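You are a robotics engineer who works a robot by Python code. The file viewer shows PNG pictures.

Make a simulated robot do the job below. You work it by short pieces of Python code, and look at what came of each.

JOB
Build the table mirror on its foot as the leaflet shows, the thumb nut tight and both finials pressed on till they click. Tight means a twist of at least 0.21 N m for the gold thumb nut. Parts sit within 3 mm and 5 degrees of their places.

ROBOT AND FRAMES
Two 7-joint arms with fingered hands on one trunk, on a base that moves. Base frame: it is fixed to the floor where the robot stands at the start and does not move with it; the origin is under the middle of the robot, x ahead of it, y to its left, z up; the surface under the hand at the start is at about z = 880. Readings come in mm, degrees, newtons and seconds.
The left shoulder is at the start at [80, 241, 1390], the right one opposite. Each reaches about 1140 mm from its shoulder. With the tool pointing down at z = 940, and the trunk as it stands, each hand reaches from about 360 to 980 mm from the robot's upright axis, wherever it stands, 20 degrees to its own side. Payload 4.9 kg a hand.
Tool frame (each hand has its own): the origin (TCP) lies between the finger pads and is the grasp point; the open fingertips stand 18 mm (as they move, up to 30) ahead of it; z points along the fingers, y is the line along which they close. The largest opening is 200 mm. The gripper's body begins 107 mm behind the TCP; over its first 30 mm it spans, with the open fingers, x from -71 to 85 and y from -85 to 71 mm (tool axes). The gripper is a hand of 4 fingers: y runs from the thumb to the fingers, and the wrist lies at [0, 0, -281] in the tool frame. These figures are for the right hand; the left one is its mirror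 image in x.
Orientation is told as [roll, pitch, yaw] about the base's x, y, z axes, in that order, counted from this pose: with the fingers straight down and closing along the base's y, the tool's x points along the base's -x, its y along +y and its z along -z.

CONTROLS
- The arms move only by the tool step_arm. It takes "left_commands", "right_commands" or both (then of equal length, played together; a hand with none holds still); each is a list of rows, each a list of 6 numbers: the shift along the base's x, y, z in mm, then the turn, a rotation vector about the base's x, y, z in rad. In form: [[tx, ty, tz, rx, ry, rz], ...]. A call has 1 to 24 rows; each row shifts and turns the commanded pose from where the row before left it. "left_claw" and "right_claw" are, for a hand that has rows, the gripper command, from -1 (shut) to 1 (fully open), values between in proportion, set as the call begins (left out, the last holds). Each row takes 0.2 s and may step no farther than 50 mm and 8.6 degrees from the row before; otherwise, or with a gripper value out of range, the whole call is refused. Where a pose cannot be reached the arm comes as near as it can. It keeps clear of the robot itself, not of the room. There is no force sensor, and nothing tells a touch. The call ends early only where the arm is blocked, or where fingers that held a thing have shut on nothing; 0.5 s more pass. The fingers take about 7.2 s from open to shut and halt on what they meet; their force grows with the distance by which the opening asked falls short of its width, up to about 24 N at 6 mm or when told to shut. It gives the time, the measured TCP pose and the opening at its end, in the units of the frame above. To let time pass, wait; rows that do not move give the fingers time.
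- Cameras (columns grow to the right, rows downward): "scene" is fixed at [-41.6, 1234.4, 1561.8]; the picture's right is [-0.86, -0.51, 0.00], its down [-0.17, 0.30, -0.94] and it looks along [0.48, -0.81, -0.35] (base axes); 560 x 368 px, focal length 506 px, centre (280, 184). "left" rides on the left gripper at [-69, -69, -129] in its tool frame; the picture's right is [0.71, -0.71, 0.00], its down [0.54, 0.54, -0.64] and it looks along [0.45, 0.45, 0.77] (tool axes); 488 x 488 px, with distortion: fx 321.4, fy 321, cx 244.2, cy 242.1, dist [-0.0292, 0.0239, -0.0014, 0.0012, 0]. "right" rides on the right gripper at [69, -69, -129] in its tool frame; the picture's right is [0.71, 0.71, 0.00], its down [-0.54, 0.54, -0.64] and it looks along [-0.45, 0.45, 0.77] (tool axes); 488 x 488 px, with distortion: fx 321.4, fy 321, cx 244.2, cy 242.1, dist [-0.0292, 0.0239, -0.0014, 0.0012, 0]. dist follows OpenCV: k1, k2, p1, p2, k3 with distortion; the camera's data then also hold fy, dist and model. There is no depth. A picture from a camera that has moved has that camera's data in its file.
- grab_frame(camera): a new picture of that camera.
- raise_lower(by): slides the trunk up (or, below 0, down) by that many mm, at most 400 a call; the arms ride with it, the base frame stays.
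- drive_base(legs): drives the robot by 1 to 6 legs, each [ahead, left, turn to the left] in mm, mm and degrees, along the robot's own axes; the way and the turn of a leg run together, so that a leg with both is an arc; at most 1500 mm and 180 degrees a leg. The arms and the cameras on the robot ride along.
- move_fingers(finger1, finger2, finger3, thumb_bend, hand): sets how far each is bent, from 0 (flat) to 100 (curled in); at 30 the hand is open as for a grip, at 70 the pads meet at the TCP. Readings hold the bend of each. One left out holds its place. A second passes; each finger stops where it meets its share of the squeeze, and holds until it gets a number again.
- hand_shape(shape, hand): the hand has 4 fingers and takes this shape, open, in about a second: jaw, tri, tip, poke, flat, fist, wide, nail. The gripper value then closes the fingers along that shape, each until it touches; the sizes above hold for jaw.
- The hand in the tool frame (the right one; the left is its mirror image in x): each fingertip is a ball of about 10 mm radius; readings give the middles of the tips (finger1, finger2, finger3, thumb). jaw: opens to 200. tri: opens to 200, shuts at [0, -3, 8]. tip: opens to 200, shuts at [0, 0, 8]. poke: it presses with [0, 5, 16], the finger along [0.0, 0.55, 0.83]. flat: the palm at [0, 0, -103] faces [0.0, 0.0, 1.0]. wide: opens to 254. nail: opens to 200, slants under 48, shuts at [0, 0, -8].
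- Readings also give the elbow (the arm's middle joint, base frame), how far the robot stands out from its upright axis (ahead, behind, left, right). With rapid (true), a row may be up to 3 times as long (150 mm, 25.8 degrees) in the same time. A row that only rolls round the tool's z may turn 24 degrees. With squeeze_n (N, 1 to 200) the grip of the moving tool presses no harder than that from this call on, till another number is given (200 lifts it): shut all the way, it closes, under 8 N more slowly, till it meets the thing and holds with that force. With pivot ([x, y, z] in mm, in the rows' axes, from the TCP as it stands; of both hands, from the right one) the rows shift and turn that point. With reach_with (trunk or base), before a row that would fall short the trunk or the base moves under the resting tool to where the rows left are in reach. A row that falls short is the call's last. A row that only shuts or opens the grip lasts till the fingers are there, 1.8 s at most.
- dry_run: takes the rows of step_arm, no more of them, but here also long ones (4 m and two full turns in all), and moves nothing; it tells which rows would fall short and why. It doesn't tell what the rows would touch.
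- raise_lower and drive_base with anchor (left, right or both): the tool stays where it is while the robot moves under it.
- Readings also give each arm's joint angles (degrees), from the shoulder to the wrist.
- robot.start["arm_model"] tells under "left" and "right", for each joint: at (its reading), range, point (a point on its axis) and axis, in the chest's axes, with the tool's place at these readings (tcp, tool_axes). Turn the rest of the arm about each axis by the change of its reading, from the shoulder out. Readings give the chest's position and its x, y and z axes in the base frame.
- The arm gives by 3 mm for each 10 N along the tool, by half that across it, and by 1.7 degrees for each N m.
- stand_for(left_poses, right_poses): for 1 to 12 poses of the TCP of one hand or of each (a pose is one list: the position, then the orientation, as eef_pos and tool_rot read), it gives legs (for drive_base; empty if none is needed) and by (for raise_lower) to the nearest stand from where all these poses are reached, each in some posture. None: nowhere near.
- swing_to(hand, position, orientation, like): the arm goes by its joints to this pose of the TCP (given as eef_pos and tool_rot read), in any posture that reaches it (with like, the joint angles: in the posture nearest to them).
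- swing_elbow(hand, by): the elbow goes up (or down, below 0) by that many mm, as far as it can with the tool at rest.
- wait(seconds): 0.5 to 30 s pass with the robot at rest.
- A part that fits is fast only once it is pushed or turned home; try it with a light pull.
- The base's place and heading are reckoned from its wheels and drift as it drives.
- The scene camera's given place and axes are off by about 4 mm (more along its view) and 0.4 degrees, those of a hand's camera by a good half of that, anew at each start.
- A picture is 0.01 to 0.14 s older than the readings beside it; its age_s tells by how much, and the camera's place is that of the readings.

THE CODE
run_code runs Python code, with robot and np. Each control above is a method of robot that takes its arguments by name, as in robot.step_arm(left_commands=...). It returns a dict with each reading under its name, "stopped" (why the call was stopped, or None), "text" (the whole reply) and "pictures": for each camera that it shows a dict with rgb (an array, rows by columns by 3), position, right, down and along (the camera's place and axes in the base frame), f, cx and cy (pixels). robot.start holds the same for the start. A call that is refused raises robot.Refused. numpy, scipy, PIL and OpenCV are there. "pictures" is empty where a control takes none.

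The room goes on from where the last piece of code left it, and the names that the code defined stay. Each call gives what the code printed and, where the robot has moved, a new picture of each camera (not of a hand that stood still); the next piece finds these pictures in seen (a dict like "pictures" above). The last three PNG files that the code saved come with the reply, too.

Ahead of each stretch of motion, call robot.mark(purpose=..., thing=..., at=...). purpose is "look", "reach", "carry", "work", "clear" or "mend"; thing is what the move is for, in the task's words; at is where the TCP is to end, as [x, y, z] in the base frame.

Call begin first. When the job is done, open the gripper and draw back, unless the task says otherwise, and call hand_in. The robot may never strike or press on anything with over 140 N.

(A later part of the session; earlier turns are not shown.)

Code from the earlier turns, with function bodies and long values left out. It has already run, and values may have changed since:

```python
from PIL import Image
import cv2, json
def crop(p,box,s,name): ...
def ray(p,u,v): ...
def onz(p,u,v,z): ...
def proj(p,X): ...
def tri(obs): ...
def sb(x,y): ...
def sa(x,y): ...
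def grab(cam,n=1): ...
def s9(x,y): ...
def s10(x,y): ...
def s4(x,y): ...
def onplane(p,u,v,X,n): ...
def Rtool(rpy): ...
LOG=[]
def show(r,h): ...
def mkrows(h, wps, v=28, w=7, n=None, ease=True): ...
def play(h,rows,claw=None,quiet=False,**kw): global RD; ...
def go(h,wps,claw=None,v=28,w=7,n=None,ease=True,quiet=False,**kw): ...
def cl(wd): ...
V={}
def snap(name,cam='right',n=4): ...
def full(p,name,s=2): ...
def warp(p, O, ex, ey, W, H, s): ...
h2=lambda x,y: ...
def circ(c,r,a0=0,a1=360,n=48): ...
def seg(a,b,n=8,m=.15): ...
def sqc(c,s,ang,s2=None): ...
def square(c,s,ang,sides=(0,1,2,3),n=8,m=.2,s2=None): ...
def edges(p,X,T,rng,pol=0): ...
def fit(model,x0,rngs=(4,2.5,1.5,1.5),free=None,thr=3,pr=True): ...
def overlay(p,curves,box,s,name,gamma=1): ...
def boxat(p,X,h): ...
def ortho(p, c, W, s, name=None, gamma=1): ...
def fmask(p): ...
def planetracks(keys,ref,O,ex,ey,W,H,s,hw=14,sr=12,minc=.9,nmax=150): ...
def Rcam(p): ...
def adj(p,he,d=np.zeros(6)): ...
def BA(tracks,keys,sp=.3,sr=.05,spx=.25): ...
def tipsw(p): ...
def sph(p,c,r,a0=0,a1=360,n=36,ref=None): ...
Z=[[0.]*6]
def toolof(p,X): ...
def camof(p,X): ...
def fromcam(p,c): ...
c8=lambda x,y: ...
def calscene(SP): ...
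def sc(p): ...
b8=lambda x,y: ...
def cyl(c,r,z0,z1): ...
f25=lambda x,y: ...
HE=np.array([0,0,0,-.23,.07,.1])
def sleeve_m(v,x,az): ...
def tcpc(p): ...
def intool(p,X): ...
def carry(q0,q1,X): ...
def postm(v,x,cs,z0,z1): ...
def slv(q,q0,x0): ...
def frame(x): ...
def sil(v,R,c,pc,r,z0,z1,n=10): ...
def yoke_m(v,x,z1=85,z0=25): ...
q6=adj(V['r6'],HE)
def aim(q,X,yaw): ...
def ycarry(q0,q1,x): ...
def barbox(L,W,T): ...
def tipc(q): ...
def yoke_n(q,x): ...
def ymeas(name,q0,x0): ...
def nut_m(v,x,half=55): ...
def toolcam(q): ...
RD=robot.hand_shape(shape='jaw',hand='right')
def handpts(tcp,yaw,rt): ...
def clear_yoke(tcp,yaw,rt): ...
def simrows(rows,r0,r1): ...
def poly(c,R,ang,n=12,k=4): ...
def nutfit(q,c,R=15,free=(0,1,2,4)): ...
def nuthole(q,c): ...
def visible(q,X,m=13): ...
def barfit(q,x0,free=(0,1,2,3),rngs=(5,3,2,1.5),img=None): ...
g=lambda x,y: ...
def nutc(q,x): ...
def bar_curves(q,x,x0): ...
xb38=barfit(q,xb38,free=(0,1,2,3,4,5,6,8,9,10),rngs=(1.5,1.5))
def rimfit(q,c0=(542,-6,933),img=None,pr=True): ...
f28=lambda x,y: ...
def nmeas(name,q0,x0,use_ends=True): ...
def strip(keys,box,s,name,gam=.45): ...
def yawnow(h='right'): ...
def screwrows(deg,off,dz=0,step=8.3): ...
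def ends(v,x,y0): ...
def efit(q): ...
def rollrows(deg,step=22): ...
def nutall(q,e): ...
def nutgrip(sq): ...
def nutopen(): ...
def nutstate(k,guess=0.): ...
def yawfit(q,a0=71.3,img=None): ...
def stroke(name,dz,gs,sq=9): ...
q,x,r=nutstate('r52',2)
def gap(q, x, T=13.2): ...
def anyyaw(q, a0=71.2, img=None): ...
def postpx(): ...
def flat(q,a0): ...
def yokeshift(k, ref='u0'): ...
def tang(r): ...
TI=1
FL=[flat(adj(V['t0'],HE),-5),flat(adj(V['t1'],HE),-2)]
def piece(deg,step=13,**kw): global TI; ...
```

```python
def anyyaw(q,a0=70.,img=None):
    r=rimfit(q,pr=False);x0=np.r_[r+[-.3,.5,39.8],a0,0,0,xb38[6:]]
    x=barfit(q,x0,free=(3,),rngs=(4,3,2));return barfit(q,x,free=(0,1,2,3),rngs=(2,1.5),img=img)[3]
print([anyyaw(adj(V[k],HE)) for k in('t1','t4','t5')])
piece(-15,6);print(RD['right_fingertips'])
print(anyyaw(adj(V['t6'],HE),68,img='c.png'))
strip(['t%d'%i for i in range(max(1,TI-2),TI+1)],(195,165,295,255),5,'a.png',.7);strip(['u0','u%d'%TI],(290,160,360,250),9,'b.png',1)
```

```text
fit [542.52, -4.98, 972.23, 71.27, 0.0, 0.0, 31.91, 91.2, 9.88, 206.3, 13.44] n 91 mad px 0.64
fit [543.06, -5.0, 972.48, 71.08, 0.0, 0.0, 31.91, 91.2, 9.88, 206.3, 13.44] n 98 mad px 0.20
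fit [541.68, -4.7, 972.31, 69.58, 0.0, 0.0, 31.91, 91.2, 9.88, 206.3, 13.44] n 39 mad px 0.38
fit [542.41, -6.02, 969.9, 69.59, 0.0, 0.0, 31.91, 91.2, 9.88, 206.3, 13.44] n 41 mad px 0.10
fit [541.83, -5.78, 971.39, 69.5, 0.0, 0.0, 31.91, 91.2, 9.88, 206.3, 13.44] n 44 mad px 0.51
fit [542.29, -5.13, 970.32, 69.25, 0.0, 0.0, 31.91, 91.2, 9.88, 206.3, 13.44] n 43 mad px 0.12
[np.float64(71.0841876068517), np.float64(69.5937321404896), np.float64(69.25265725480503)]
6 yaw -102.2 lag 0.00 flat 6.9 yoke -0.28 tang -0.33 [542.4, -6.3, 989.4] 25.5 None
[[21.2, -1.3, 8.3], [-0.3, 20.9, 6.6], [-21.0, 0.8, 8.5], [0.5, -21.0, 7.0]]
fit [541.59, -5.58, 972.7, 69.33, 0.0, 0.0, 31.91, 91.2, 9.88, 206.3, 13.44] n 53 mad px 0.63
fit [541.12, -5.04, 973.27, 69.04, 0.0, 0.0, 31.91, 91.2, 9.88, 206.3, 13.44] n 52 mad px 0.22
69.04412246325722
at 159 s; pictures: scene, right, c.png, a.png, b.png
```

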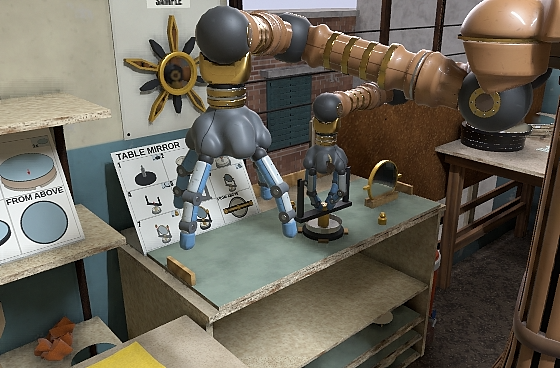

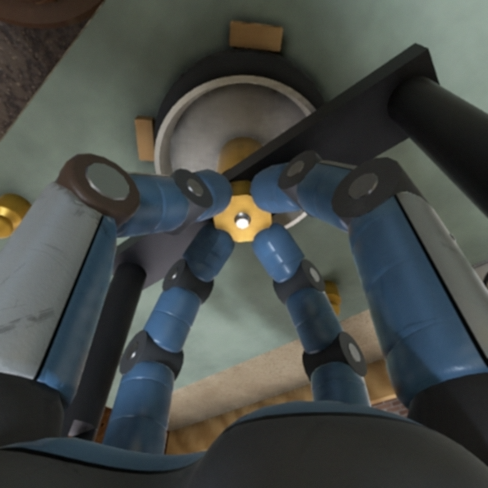

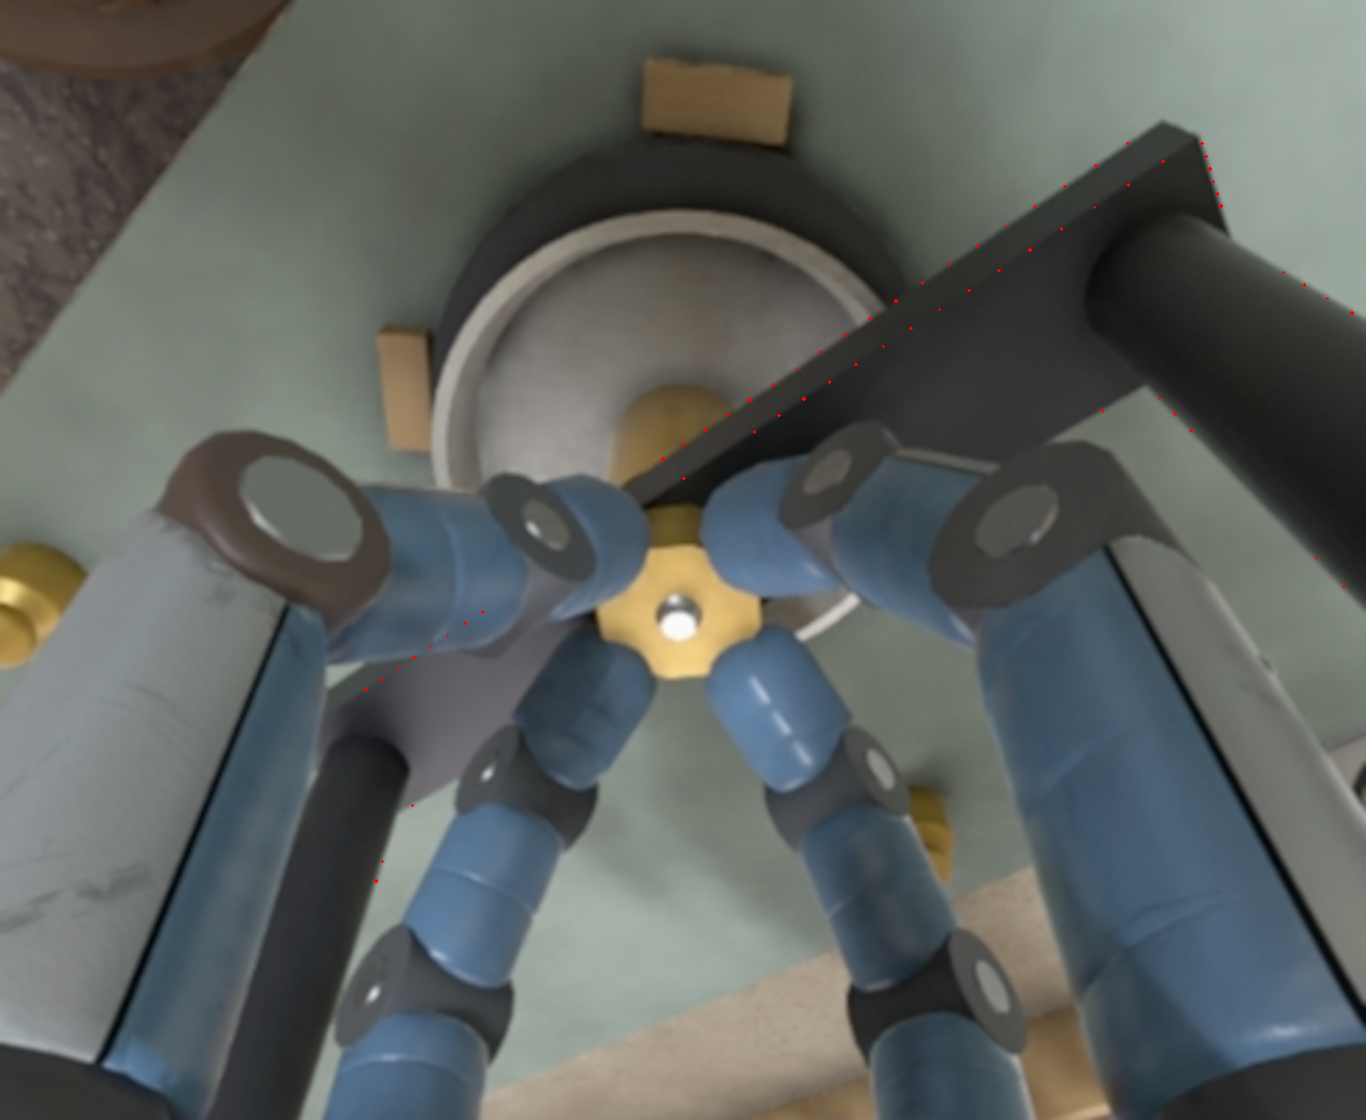

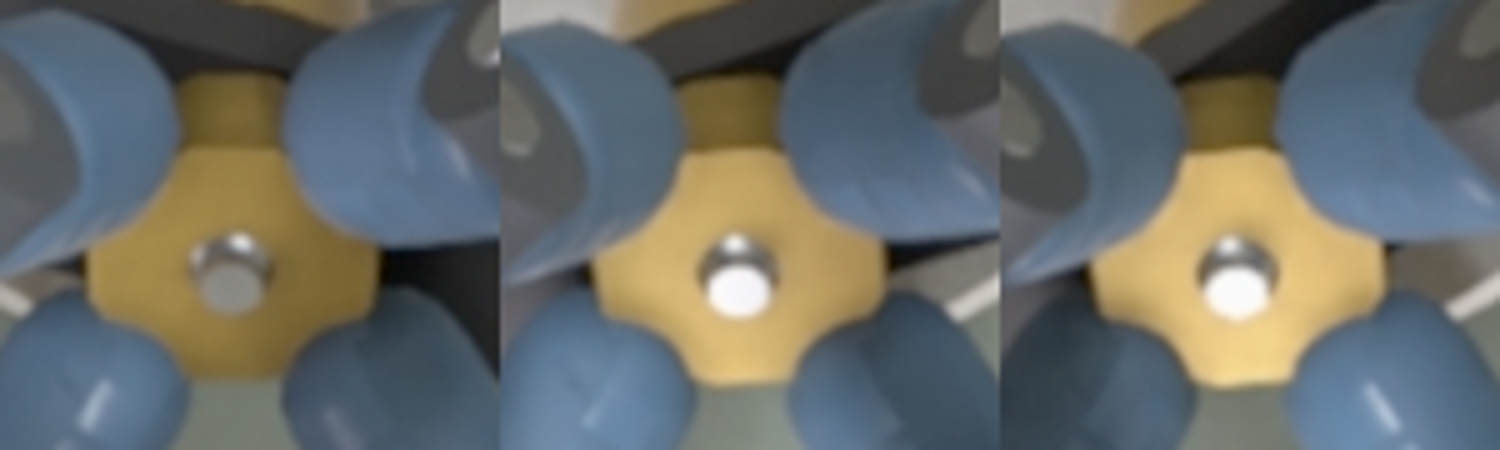

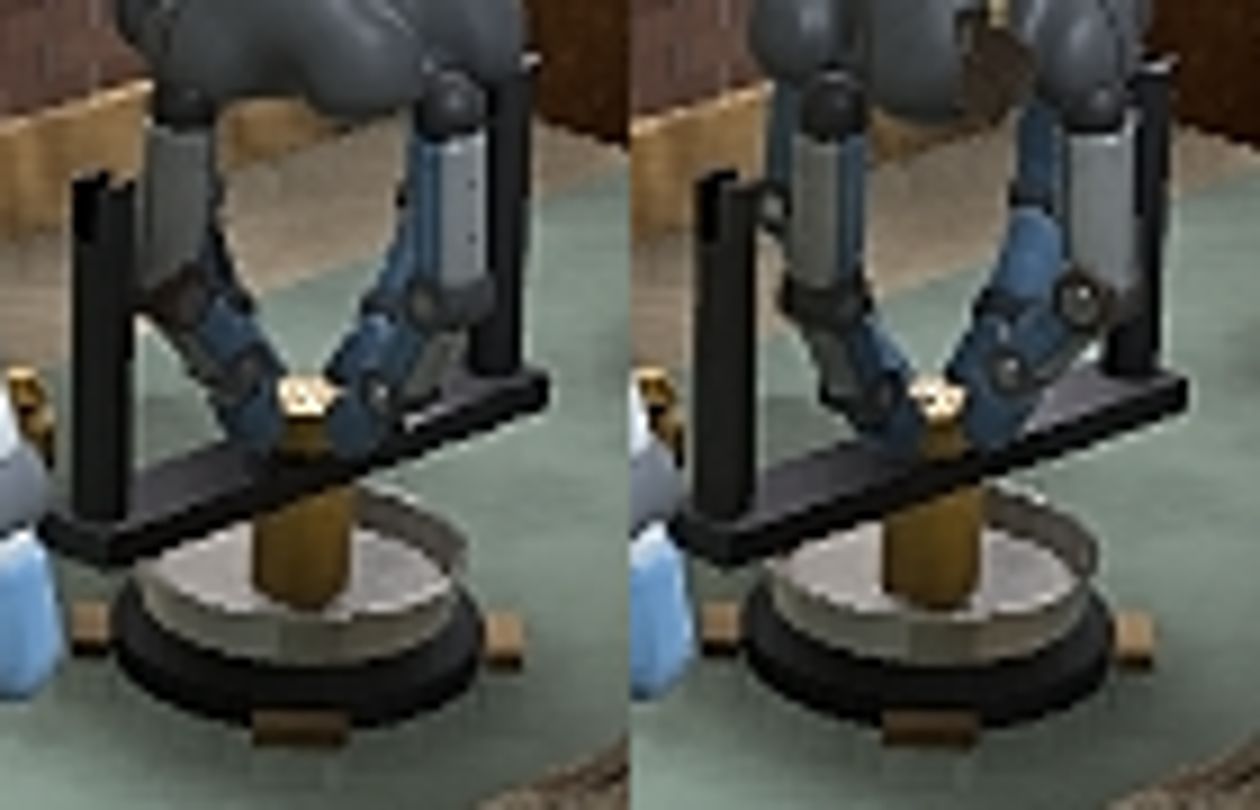

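```python
nutgrip(24)
for i in range(3):
    piece(-12,6);y=anyyaw(adj(V['t%d'%TI],HE),69);print(RD['right_fingertips'],RD['right_joint angles'],y)
    if y<67.8 or FL[-1]-FL[-2]>8 or FL[-1]-FL[-2]<-6: break
strip(['t%d'%i for i in range(max(1,TI-2),TI+1)],(195,165,295,255),5,'a.png',.7);strip(['u6','u%d'%TI],(290,160,360,250),9,'b.png',1)
```

```text
7 yaw -114.2 lag 0.50 flat 8.7 yoke -0.33 tang -0.62 [542.2, -5.9, 989.3] 25.8 None
fit [540.44, -6.65, 968.29, 68.3, 0.0, 0.0, 31.91, 91.2, 9.88, 206.3, 13.44] n 58 mad px 0.95
fit [540.39, -7.19, 970.15, 68.73, 0.0, 0.0, 31.91, 91.2, 9.88, 206.3, 13.44] n 70 mad px 0.18
[[19.9, -0.6, 8.2], [0.6, 21.6, 6.8], [-19.7, 1.0, 6.2], [-0.3, -20.0, 7.3]] [29.3, 74.1, -94.1, 116.2, 73.7, -93.8, 110.7] 68.72625829879387
8 yaw -126.2 lag 0.60 flat 12.1 yoke -0.33 tang -0.65 [542.1, -6.0, 989.2] 25.8 None
fit [541.32, -5.44, 970.7, 68.59, 0.0, 0.0, 31.91, 91.2, 9.88, 206.3, 13.44] n 45 mad px 0.17
fit [541.13, -4.91, 972.64, 68.65, 0.0, 0.0, 31.91, 91.2, 9.88, 206.3, 13.44] n 48 mad px 0.16
[[21.4, -0.7, 7.6], [0.6, 21.6, 6.8], [-19.7, 1.0, 6.2], [-0.3, -20.0, 7.3]] [29.5, 72.9, -93.3, 116.3, 73.0, -94.8, 122.1] 68.65100462784261
9 yaw -138.2 lag 0.70 flat 30.4 yoke -1.01 tang -0.97 [541.6, -6.1, 989.4] 25.8 None
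fit [540.81, -5.65, 973.85, 67.33, 0.0, 0.0, 31.91, 91.2, 9.88, 206.3, 13.44] n 48 mad px 0.82
fit [540.36, -5.27, 974.03, 67.26, 0.0, 0.0, 31.91, 91.2, 9.88, 206.3, 13.44] n 49 mad px 0.13
[[21.4, -0.7, 7.6], [1.9, 20.8, 7.4], [-19.7, 1.0, 6.2], [-0.3, -19.3, 6.8]] [29.6, 71.3, -92.1, 116.3, 72.1, -96.5, 133.5] 67.25739699933382
at 163 s; pictures: scene, right, a.png, b.png
```

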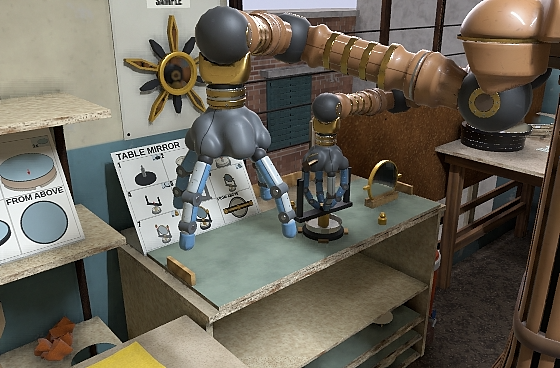

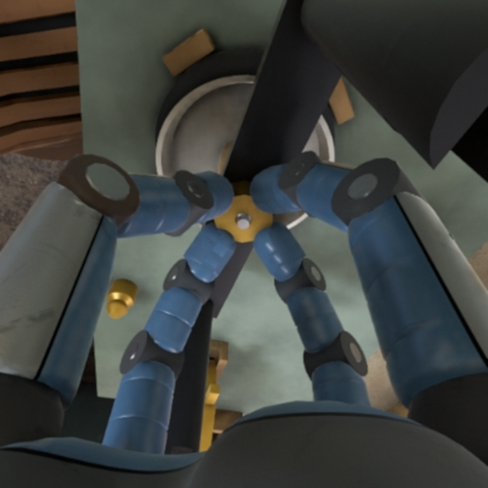

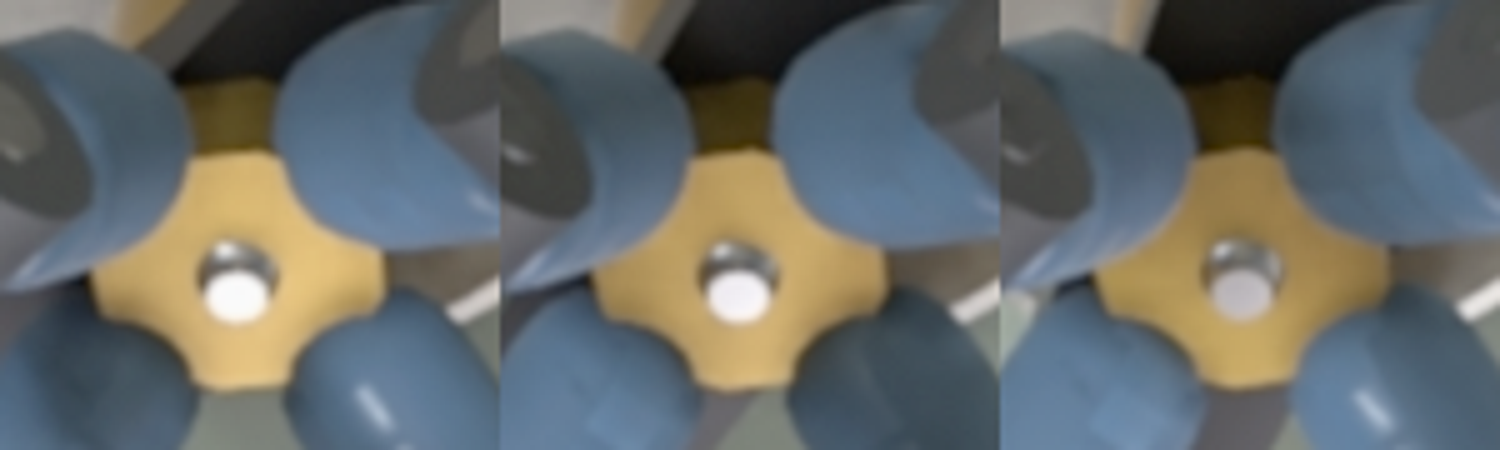

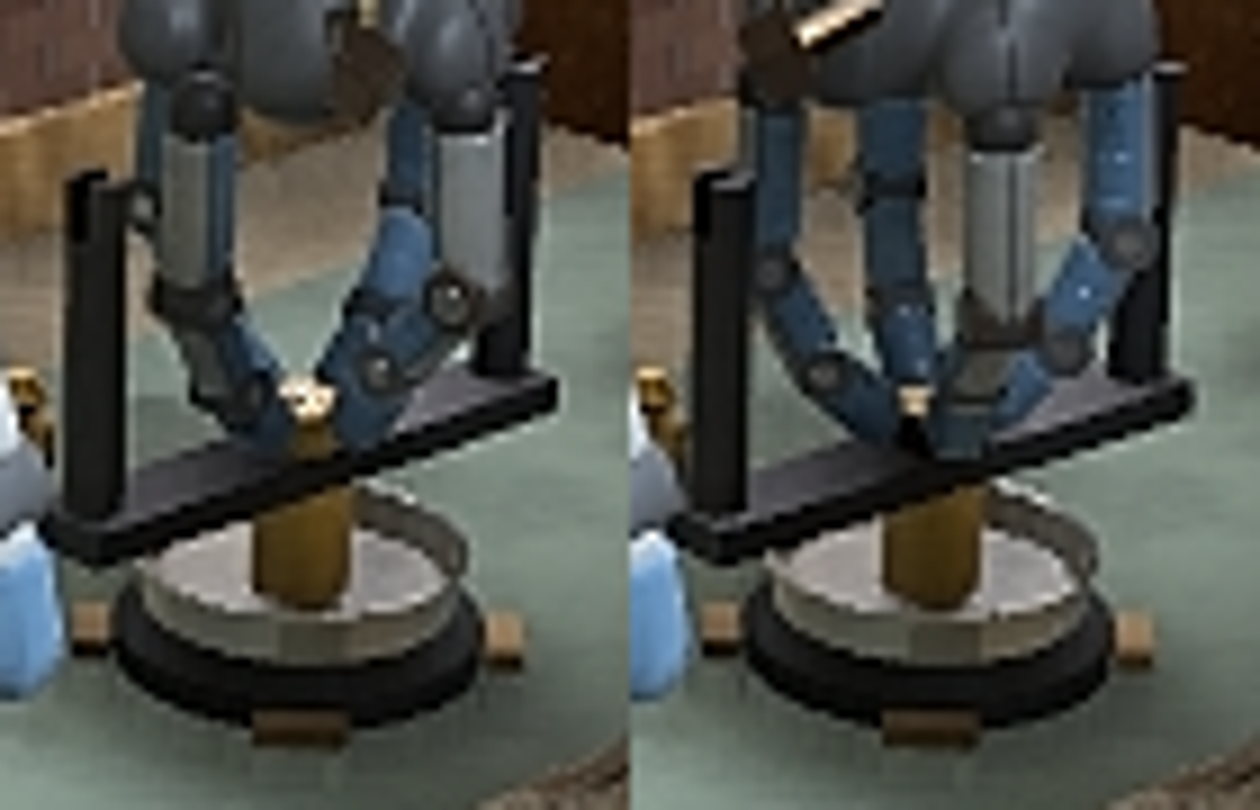

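```python
robot.mark(purpose='clear',thing='gold thumb nut',at=[543,-6,1110])
r=play('right',Z*2,claw=cl(40))
snap('t10');snap('u10','scene',2)
q=adj(V['t10'],HE);print(anyyaw(q,68,img='c.png'))
nutstate('t10',3)
# hand's turn between the loaded and the released picture, from the fixed cleat and table edge
def shiftpx(a,b,box):
    A=cv2.cvtColor(V[a]['rgb'],cv2.COLOR_RGB2GRAY).astype(np.float32);B=cv2.cvtColor(V[b]['rgb'],cv2.COLOR_RGB2GRAY).astype(np.float32)
    T=A[box[1]:box[3],box[0]:box[2]];W=np.array([[1,0,box[0]],[0,1,box[1]]],np.float32)
    c,W=cv2.findTransformECC(T,B,W,cv2.MOTION_TRANSLATION,(3,200,1e-6),None,3);u=np.array([(box[0]+box[2])/2,(box[1]+box[3])/2]);return u,u+W[:,2]-box[:2]
pr=[shiftpx('t9','t10',b) for b in((160,22,215,62),(100,272,140,322))]
A=[onz(q,*u,905) for u,_ in pr];B=[onz(q,*u,905) for _,u in pr]
ang=lambda d:np.degrees(np.arctan2(d[1],d[0]));print('spring back deg',ang(B[1]-B[0])-ang(A[1]-A[0]))
strip(['u0','u9','u10'],(290,200,360,250),7,'b.png',1)
def dishtop(k):
    v=adj(V[k],HE);r=rimfit(v,pr=False);a=cv2.cvtColor(ortho(v,r-[0,0,13],130,5),cv2.COLOR_RGB2GRAY).astype(np.float32)
    return np.clip(128+(cv2.GaussianBlur(a,(0,0),2)-cv2.GaussianBlur(a,(0,0),10))*35,0,255).astype(np.uint8)
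Image.fromarray(np.hstack([dishtop('r18'),dishtop('t10')])).save('a.png')
```

```text
t 164.9 stop None pos [540.1, -6.9, 990.1] rot [0.0, -0.5, -138.3] cmd [544.7  -5.1 990.7] [   0.     0.  -138.2] w 40.6
   tips [[29.3, -0.4, 9.1], [-0.3, 29.9, 7.4], [-28.7, -0.2, 7.6], [0.1, -29.8, 8.5]] bend [62.0, 62.0, 62.0, 62.0] q [29.6, 71.2, -91.9, 116.2, 72.2, -96.7, 134.3] elb [466.7, -417.4, 1239.0]
fit [541.33, -5.57, 972.79, 67.56, 0.0, 0.0, 31.91, 91.2, 9.88, 206.3, 13.44] n 61 mad px 0.71
fit [540.92, -5.15, 972.91, 67.62, 0.0, 0.0, 31.91, 91.2, 9.88, 206.3, 13.44] n 60 mad px 0.11
67.62318219966556
nut [541.08, -4.22, 987.73, 15.15, 25.07] err 0.17 tool [1.8, -1.39, 3.12]
t10 stud over nut 3.11 r 3.01 nut over rim 54.74 rim tool [ 1.5  0.4 57.9]
spring back deg 0.9173993107355756
at 165 s; pictures: scene, right, c.png, b.png, a.png
```

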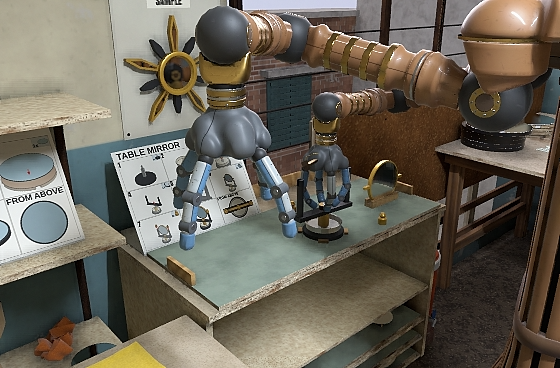

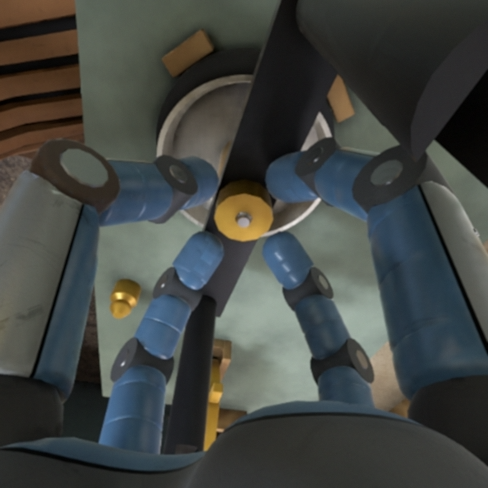

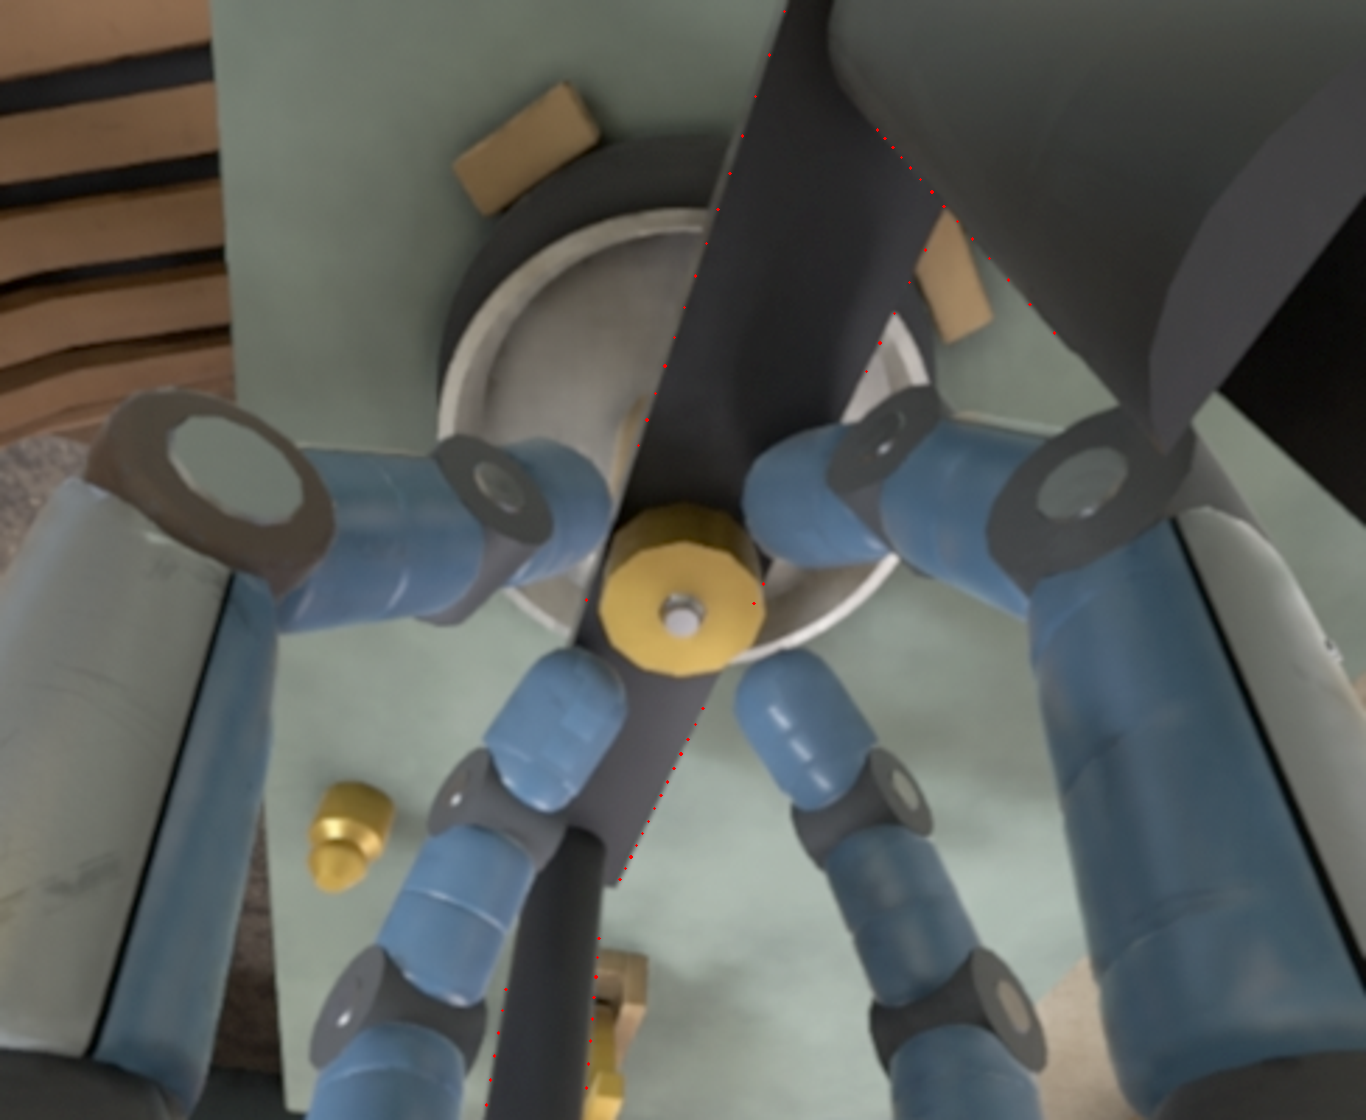

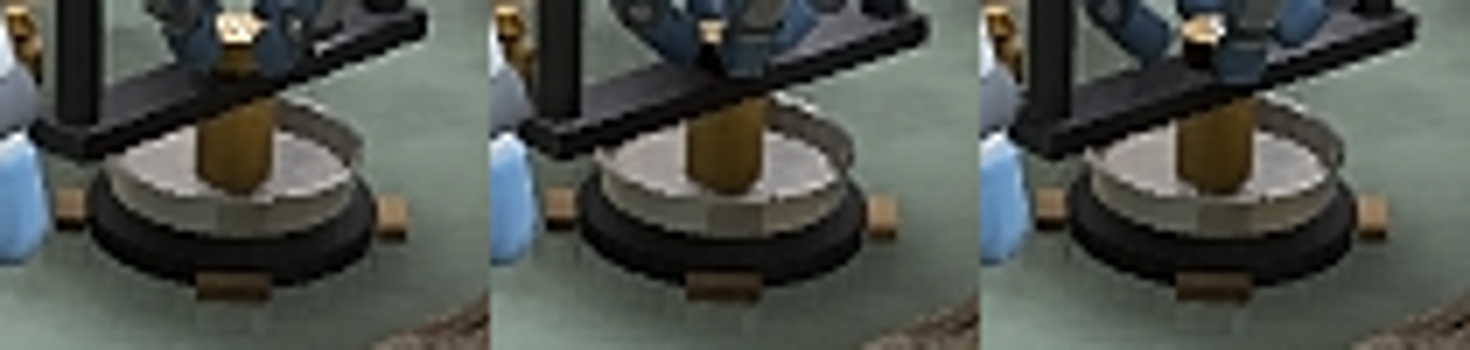

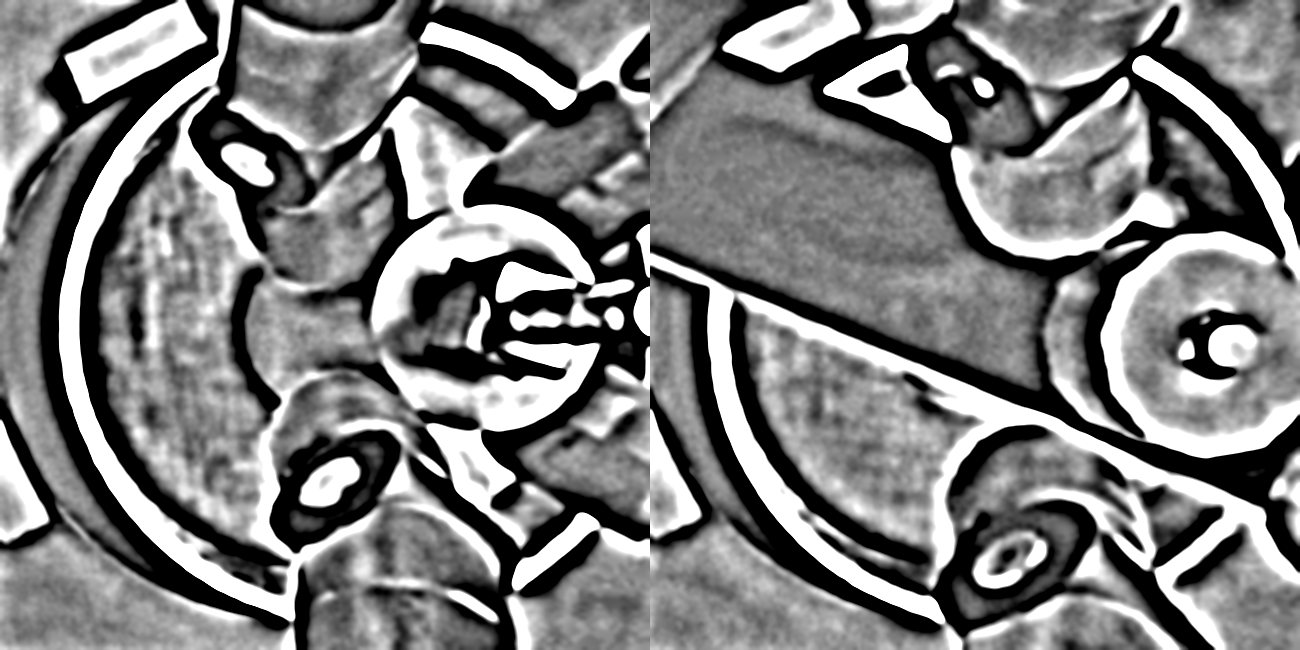

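```python
def radial(v,c,R,okf,pol,n=1440):
    X,T=circ(c,R,n=n);ok=okf(X);a=np.arange(n)*360/n
    x=fit(lambda x:[(v,(circ(x[:3],x[3],n=n)[0][ok],T[ok]),pol)],[*c,R],free=[0,1,3],pr=False,rngs=(4,3,2,1.5))
    X,T=circ(x[:3],x[3],n=n);e=edges(v,X[ok],T[ok],1.5,pol);X2=circ(x[:3],x[3]+1,n=n)[0]
    k=((proj(v,X2[ok])-proj(v,X[ok]))*e[1]).sum(1);d=((e[0]-proj(v,X[ok]))*e[1]).sum(1)/k;g=e[2]>5
    return a[ok][g],d[g],x
def spec(a,d,Ns=range(12,100)):
    w=np.exp(-.5*(((a[:,None]-a[None]+180)%360-180)/6)**2);d=np.clip(d-(w@d)/w.sum(1),-.25,.25)
    return {N:2*np.mean(d*np.exp(1j*N*np.radians(a))) for N in Ns}
def top(s,k=4): return [(N,round(abs(z),3),round(np.degrees(np.angle(z))/N%(360/N),2)) for N,z in sorted(s.items(),key=lambda t:-abs(t[1]))[:k]]
def angin(X,c,rs):
    a=np.degrees(np.arctan2(X[:,1]-c[1],X[:,0]-c[0]));return np.any([((a-lo)%360)<(hi-lo) for lo,hi in rs],0)
c=[541,-6,907]
a,d,x=radial(q6,c,61.7,lambda X:angin(X,c,[(-122,-78),(-50,-20),(42,100)]),1);print('foot r6',x,top(spec(a,d)))
for k in('r7','r8','r9','r10'):
    a,d,x=radial(adj(V[k],HE),[541,-6,898],62,lambda X:angin(X,c,[(132,193)]),1);print('foot',k,x,top(spec(a,d)))
for k,rs in(('r15',[(170,370)]),('r10',[(-110,-10),(10,110)]),('r31',[(110,175),(-50,20)])):
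    v=adj(V[k],HE);a,d,x=radial(v,[542,-6,933],56.45,lambda X:angin(X,c,rs),-1);print('dish',k,x,top(spec(a,d)))
```

```text
foot r6 [541.4  -5.7 907.   61.8] [(31, np.float64(0.051), np.float64(2.91)), (17, np.float64(0.05), np.float64(14.34)), (21, np.float64(0.046), np.float64(7.15)), (33, np.float64(0.043), np.float64(6.91))]
foot r7 [534.9  -4.2 898.   56.8] [(12, np.float64(0.05), np.float64(5.98)), (47, np.float64(0.047), np.float64(1.0)), (21, np.float64(0.047), np.float64(9.52)), (46, np.float64(0.047), np.float64(5.15))]
foot r8 [539.5  -4.5 898.   59.4] [(49, np.float64(0.043), np.float64(0.74)), (48, np.float64(0.042), np.float64(4.78)), (50, np.float64(0.04), np.float64(4.04)), (47, np.float64(0.039), np.float64(1.32))]
foot r9 [536.2  -5.1 898.   57.4] [(46, np.float64(0.059), np.float64(5.05)), (47, np.float64(0.058), np.float64(0.72)), (45, np.float64(0.054), np.float64(1.55)), (48, np.float64(0.05), np.float64(4.05))]
foot r10 [536.6  -4.6 898.   57.1] [(23, np.float64(0.059), np.float64(2.11)), (24, np.float64(0.057), np.float64(8.34)), (22, np.float64(0.055), np.float64(11.73)), (25, np.float64(0.049), np.float64(14.02))]
dish r15 [540.9  -5.4 933.   56.2] [(64, np.float64(0.03), np.float64(4.72)), (49, np.float64(0.024), np.float64(4.14)), (63, np.float64(0.021), np.float64(0.42)), (25, np.float64(0.019), np.float64(13.77))]
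dish r10 [543.   -5.9 933.   56.5] [(18, np.float64(0.032), np.float64(9.98)), (22, np.float64(0.028), np.float64(0.64)), (23, np.float64(0.025), np.float64(15.39)), (64, np.float64(0.025), np.float64(4.51))]
dish r31 [542.3  -5.8 933.   56.6] [(25, np.float64(0.041), np.float64(4.0)), (26, np.float64(0.038), np.float64(4.25)), (28, np.float64(0.034), np.float64(4.0)), (31, np.float64(0.033), np.float64(5.08))]
at 165 s; pictures: none, as the robot has not moved
```

```python
def occl(v,X,c,ya,zs=(961,974),bar=True):
    ok=visible(v,X,18);u=np.array([np.cos(np.radians(ya)),np.sin(np.radians(ya)),0]);w=np.array([-u[1],u[0],0]);at=lambda z:X+(v['position']-X)*((z-X[:,2])/(v['position'][2]-X[:,2]))[:,None]-[c[0],c[1],z]
    if bar:
        for z in zs: ok&=abs(at(z)@w)>19.5
        for z in np.arange(975,1090,3):
            for s in(1,-1): ok&=np.linalg.norm(at(z)-s*91.2*u,axis=1)>11.5
    ok&=np.linalg.norm(at(tcpc(v)[2]-8)[:,:2]+c[:2]-tcpc(v)[:2],axis=1)>24
    return ok,at
def harm(k,ya,bar=True,c=None,img=None):
    v=adj(V[k],HE);r=rimfit(v,pr=False) if c is None else np.array(c,float);out=[];cur=[]
    def okd(X):
        ok,at=occl(v,X,r,ya,bar=bar);d=v['position']-X;n=(X-r)/56.45;return ok&((d*n).sum(1)/d[:,2]<.14)
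    def okf(X,near):
        ok,at=occl(v,X,r,ya,bar=bar);ok&=np.linalg.norm(at(r[2]),axis=1)>59.2
        a=np.degrees(np.arctan2(X[:,1]-r[1],X[:,0]-r[0]));ok&=abs((a-27.3+45)%90-45)>17
        d=v['position']-X;n=(X-r)*[1,1,0];return ok&(((d*n).sum(1)>0)==near)
    for nm,cc,R,f,pol in(('dish',r,56.45,okd,-1),('foot',r-[0,0,35],62,lambda X:okf(X,True),1),('foot',r-[0,0,26],62,lambda X:okf(X,False),1)):
        X,T=circ(cc,R,n=1440);ok=f(X);a=(np.arange(1440)/4)[ok]
        if ok.sum()<60: continue
        e=edges(v,X[ok],T[ok],2.2,pol);X2=circ(cc,R+1,n=1440)[0];kk=((proj(v,X2[ok])-proj(v,X[ok]))*e[1]).sum(1);d=((e[0]-proj(v,X[ok]))*e[1]).sum(1)/kk;g=e[2]>4
        if g.sum()<60: continue
        out.append((nm,a[g],d[g]));cur.append(X[ok][g][::6])
    if img: overlay(v,cur,boxat(v,r,120),5,img,.7)
    return out
def summ(keys,ya,Ns=(64,),**kw):
    tot={}
    for k in keys:
        for nm,a,d in harm(k,ya,**kw):
            s=spec(a,d,Ns);t=tot.setdefault(nm,[np.zeros(len(Ns),complex),0]);t[0]+=np.array([s[N] for N in Ns])*len(a);t[1]+=len(a)
    for nm,(z,n) in tot.items(): print(keys[0],'..',keys[-1],nm,n//4,'deg',[(N,float(b),float(c)) for N,b,c in top(dict(zip(Ns,z/n)))])
Ns=(24,32,40,48,56,60,64,68,72,80,96)
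summ(['r28','r29','r30','r31','r32'],71.8,Ns);summ(['r39','r40','r41','r42','r43','r44','r45'],71.3,Ns);summ(['r46','r47','r49','r50','r51','r52','t0','t1','t2','t3'],71,Ns)
summ(['t4','t5','t6'],69.3,Ns);summ(['t7','t8'],68.7,Ns);summ(['t9','t10'],67.5,Ns,img='a.png')
```

```text
r28 .. r32 dish 1114 deg [(64, 0.02, 4.69), (40, 0.007, 7.05), (48, 0.007, 3.51), (24, 0.006, 6.02)]
r28 .. r32 foot 382 deg [(48, 0.03, 3.7), (56, 0.015, 4.3), (32, 0.014, 3.69), (72, 0.013, 3.95)]
r39 .. r45 dish 510 deg [(64, 0.022, 4.79), (68, 0.018, 0.83), (60, 0.017, 3.15), (56, 0.009, 1.43)]
r39 .. r45 foot 521 deg [(48, 0.042, 4.86), (40, 0.02, 4.85), (56, 0.016, 4.82), (32, 0.013, 4.38)]
r46 .. t3 dish 376 deg [(64, 0.023, 4.74), (68, 0.01, 0.26), (60, 0.009, 3.72), (72, 0.006, 2.19)]
r46 .. t3 foot 449 deg [(48, 0.039, 4.72), (40, 0.016, 6.92), (80, 0.014, 0.23), (56, 0.01, 4.12)]
t4 .. t6 dish 169 deg [(64, 0.027, 4.45), (48, 0.009, 1.72), (56, 0.008, 5.72), (32, 0.007, 4.74)]
t4 .. t6 foot 216 deg [(48, 0.056, 3.96), (32, 0.037, 2.59), (24, 0.028, 2.14), (40, 0.019, 6.99)]
t7 .. t8 dish 65 deg [(64, 0.027, 4.37), (60, 0.02, 0.19), (40, 0.018, 2.4), (68, 0.016, 2.57)]
t7 .. t8 foot 73 deg [(32, 0.065, 9.42), (80, 0.033, 4.21), (60, 0.032, 2.18), (64, 0.027, 0.27)]
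t9 .. t10 dish 75 deg [(48, 0.018, 6.5), (32, 0.01, 7.21), (80, 0.01, 1.85), (24, 0.007, 9.72)]
t9 .. t10 foot 41 deg [(56, 0.069, 4.92), (48, 0.061, 3.81), (60, 0.053, 2.4), (32, 0.049, 4.04)]
at 165 s; pictures: a.png
```

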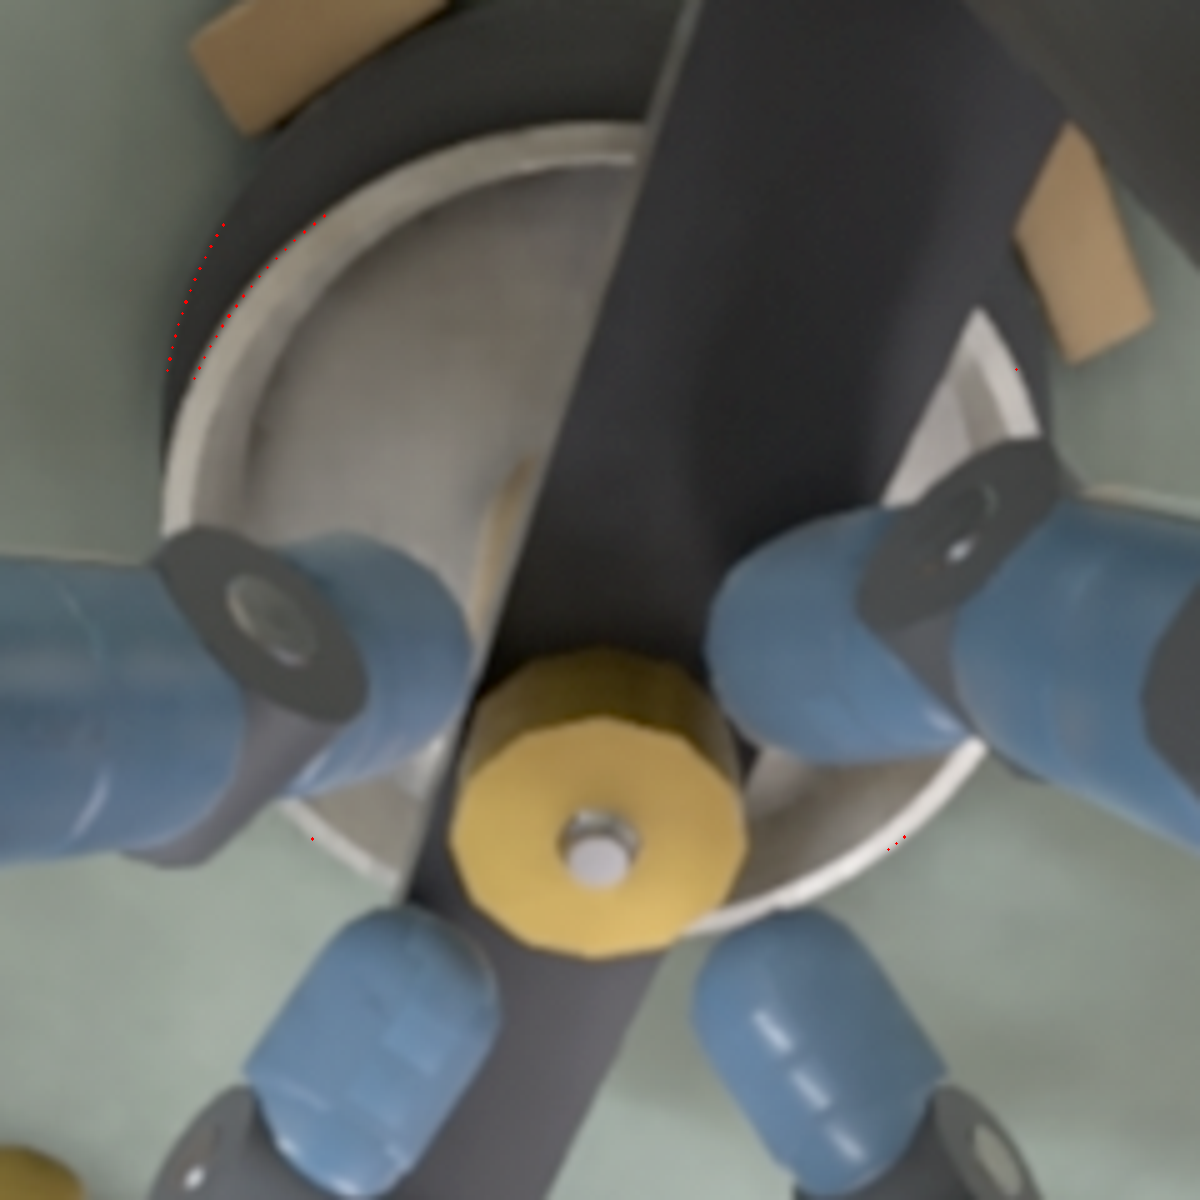

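```python
def snapf(name,n=24):
    p=snap(name,n=1);p['rgb']=np.mean([robot.grab_frame(camera='right')['pictures']['right']['rgb'].astype(float) for i in range(n)],0);return p
snapf('t10f')
def arcphase(v,c,R,a0,a1,N,pol,rg=3,show=None):
    a=np.arange(a0,a1,.2);X,T=circ(c,R,a0,a[-1],len(a));u=(X-c)/R;t=(a-a.mean())/(a1-a0);off=np.zeros(len(a));deg=2 if a1-a0<45 else 4
    for r_ in(rg,1.5,1.5):
        Y=X+u*off[:,None];e=edges(v,Y,T,r_,pol);k=((proj(v,Y+u)-proj(v,Y))*e[1]).sum(1);d=off+((e[0]-proj(v,Y))*e[1]).sum(1)/k;off=np.polyval(np.polyfit(t,d,deg),t)
    A=np.c_[np.vander(t,deg+1),np.cos(N*np.radians(a)),np.sin(N*np.radians(a))];s=np.linalg.lstsq(A,d,rcond=None)[0];z=s[-2]+1j*s[-1]
    if show is not None: show.append((X+u*off[:,None])[::8])
    return round(abs(z),3),round(float(np.degrees(np.angle(z))/N%(360/N)),2),round(float(np.std(d-A@s)),3)
for k in('r17','r18','t7','t8','t9','t10f'):
    v=adj(V[k],HE);r=rimfit(v,pr=False) if k[0]=='t' else np.array([541.5,-5.3,933]);sh=[];lo={'t7':105,'t8':98,'t9':86,'t10f':84}.get(k,48)
    print(k,'foot',arcphase(v,r-[0,0,36],62.5,lo,103,48,1,show=sh) if lo<90 else None,arcphase(v,r-[0,0,36],62.5,134,175,48,1,show=sh),'dish',arcphase(v,r,56.45,125,180,64,-1,show=sh),arcphase(v,r,53.2,lo+5,135,64,1,show=sh),arcphase(v,r,56.45,293,320,64,-1,show=sh) if k=='t10f' else None)
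overlay(adj(V['t10'],HE),sh,(130,20,370,260),5,'a.png',.7)
```

```text
r17 foot (np.float64(0.149), 3.21, 0.417) (np.float64(0.084), 6.47, 0.092) dish (np.float64(0.025), 5.2, 0.036) (np.float64(0.086), 2.82, 0.485) None
r18 foot (np.float64(0.104), 1.16, 0.378) (np.float64(0.041), 1.05, 0.075) dish (np.float64(0.097), 3.54, 0.389) (np.float64(0.003), 2.38, 0.048) None
t7 foot None (np.float64(0.039), 6.1, 0.26) dish (np.float64(0.018), 4.26, 0.034) (np.float64(0.018), 3.45, 0.039) None
t8 foot None (np.float64(0.081), 7.4, 0.197) dish (np.float64(0.015), 4.71, 0.032) (np.float64(0.021), 1.34, 0.049) None
t9 foot (np.float64(0.12), 3.28, 0.523) (np.float64(0.05), 0.86, 0.106) dish (np.float64(0.015), 3.22, 0.046) (np.float64(0.088), 3.46, 0.459) None
t10f foot (np.float64(0.188), 1.33, 0.234) (np.float64(0.054), 7.18, 0.086) dish (np.float64(0.136), 2.54, 0.399) (np.float64(0.091), 1.34, 0.258) (np.float64(0.088), 3.89, 0.14)
at 165 s; pictures: a.png
```

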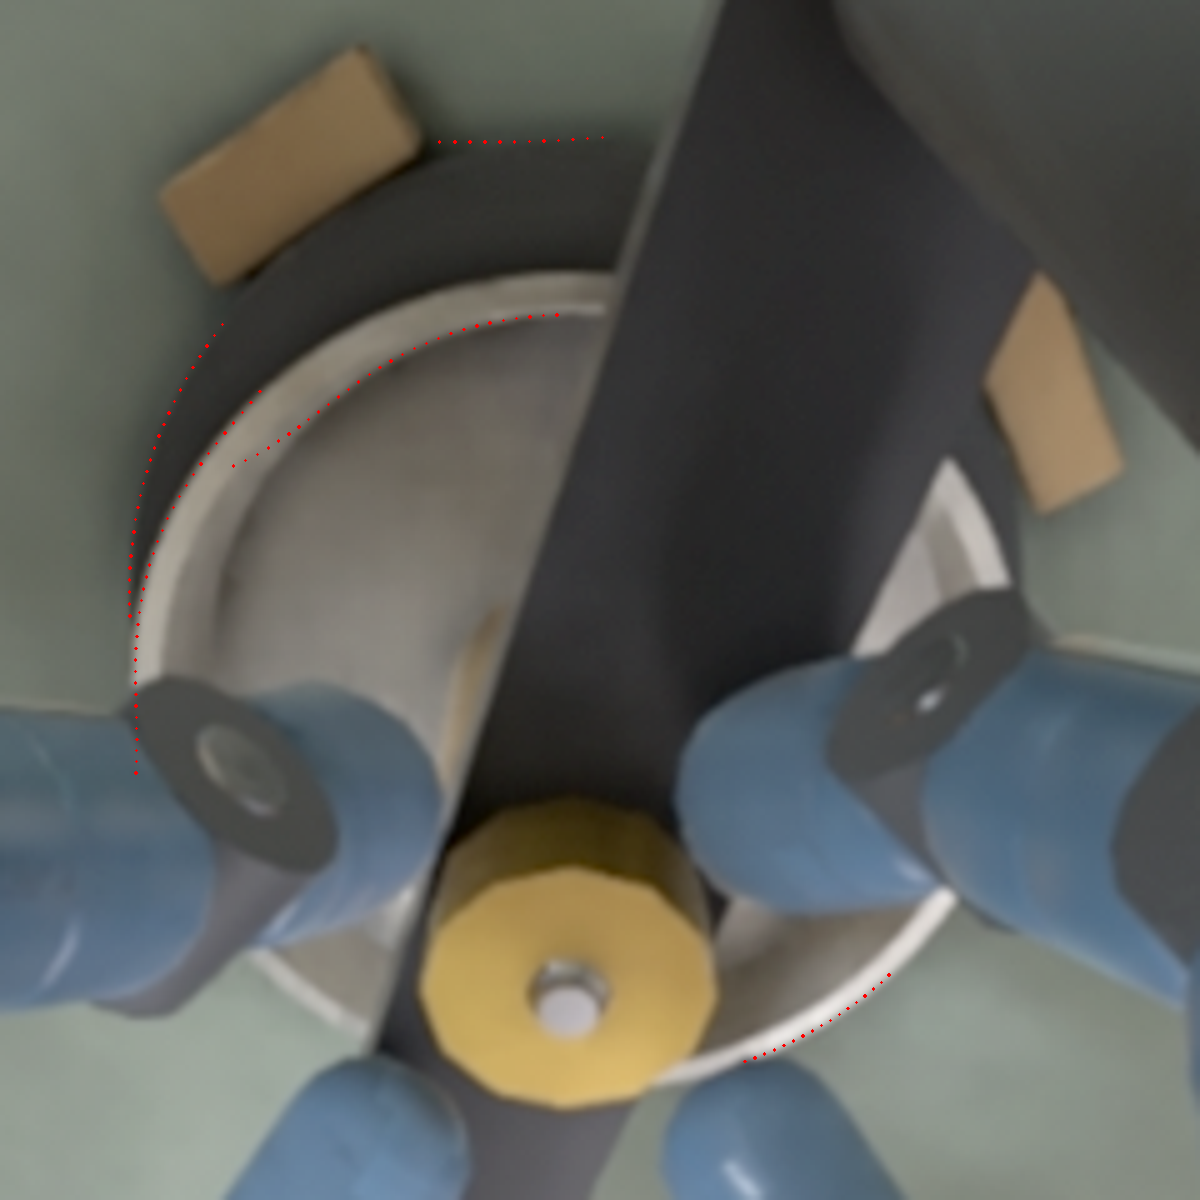

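```python
YU=np.array([np.cos(np.radians(67.6)),np.sin(np.radians(67.6)),0])
rows=mkrows('right',[([544.7,-5.1,1015],-141),([544,-6,1122],-152.6)],v=22);print(simrows(rows,30,30))
play('right',rows,quiet=True)
p=snap('r53');q=q53=adj(p,HE);full(q,'a.png',2.5)
robot.mark(purpose='reach',thing='mirror',at=[472,-314,1008])
go('right',[([512,-150,1120],-152.6)],claw=cl(60),v=25,quiet=True)
p=snap('r54');full(p,'b.png',2.5)
go('right',[([475,-314,1078],-152.6)],v=25)
p=snap('r55');full(p,'c.png',2.5)
```

```text
[(20, 303), (22, 293), (25, 281), (29, 271), (35, 261), (42, 253), (50, 248), (53, 246)]
t 172.0 stop None pos [472.3, -315.1, 1076.2] rot [0.1, 0.0, -152.6] cmd [ 475. -314. 1078.] [   0.     0.  -152.6] w 60.8
   tips [[39.8, -0.2, 8.4], [-0.3, 38.8, 7.1], [-40.6, 0.3, 8.4], [0.2, -40.1, 7.7]] bend [58.0, 58.0, 58.0, 58.0] q [74.6, 80.8, -89.6, 136.8, 83.6, -97.0, 124.4] elb [238.8, -656.0, 1314.4]
at 172 s; pictures: scene, right, a.png, b.png, c.png
```

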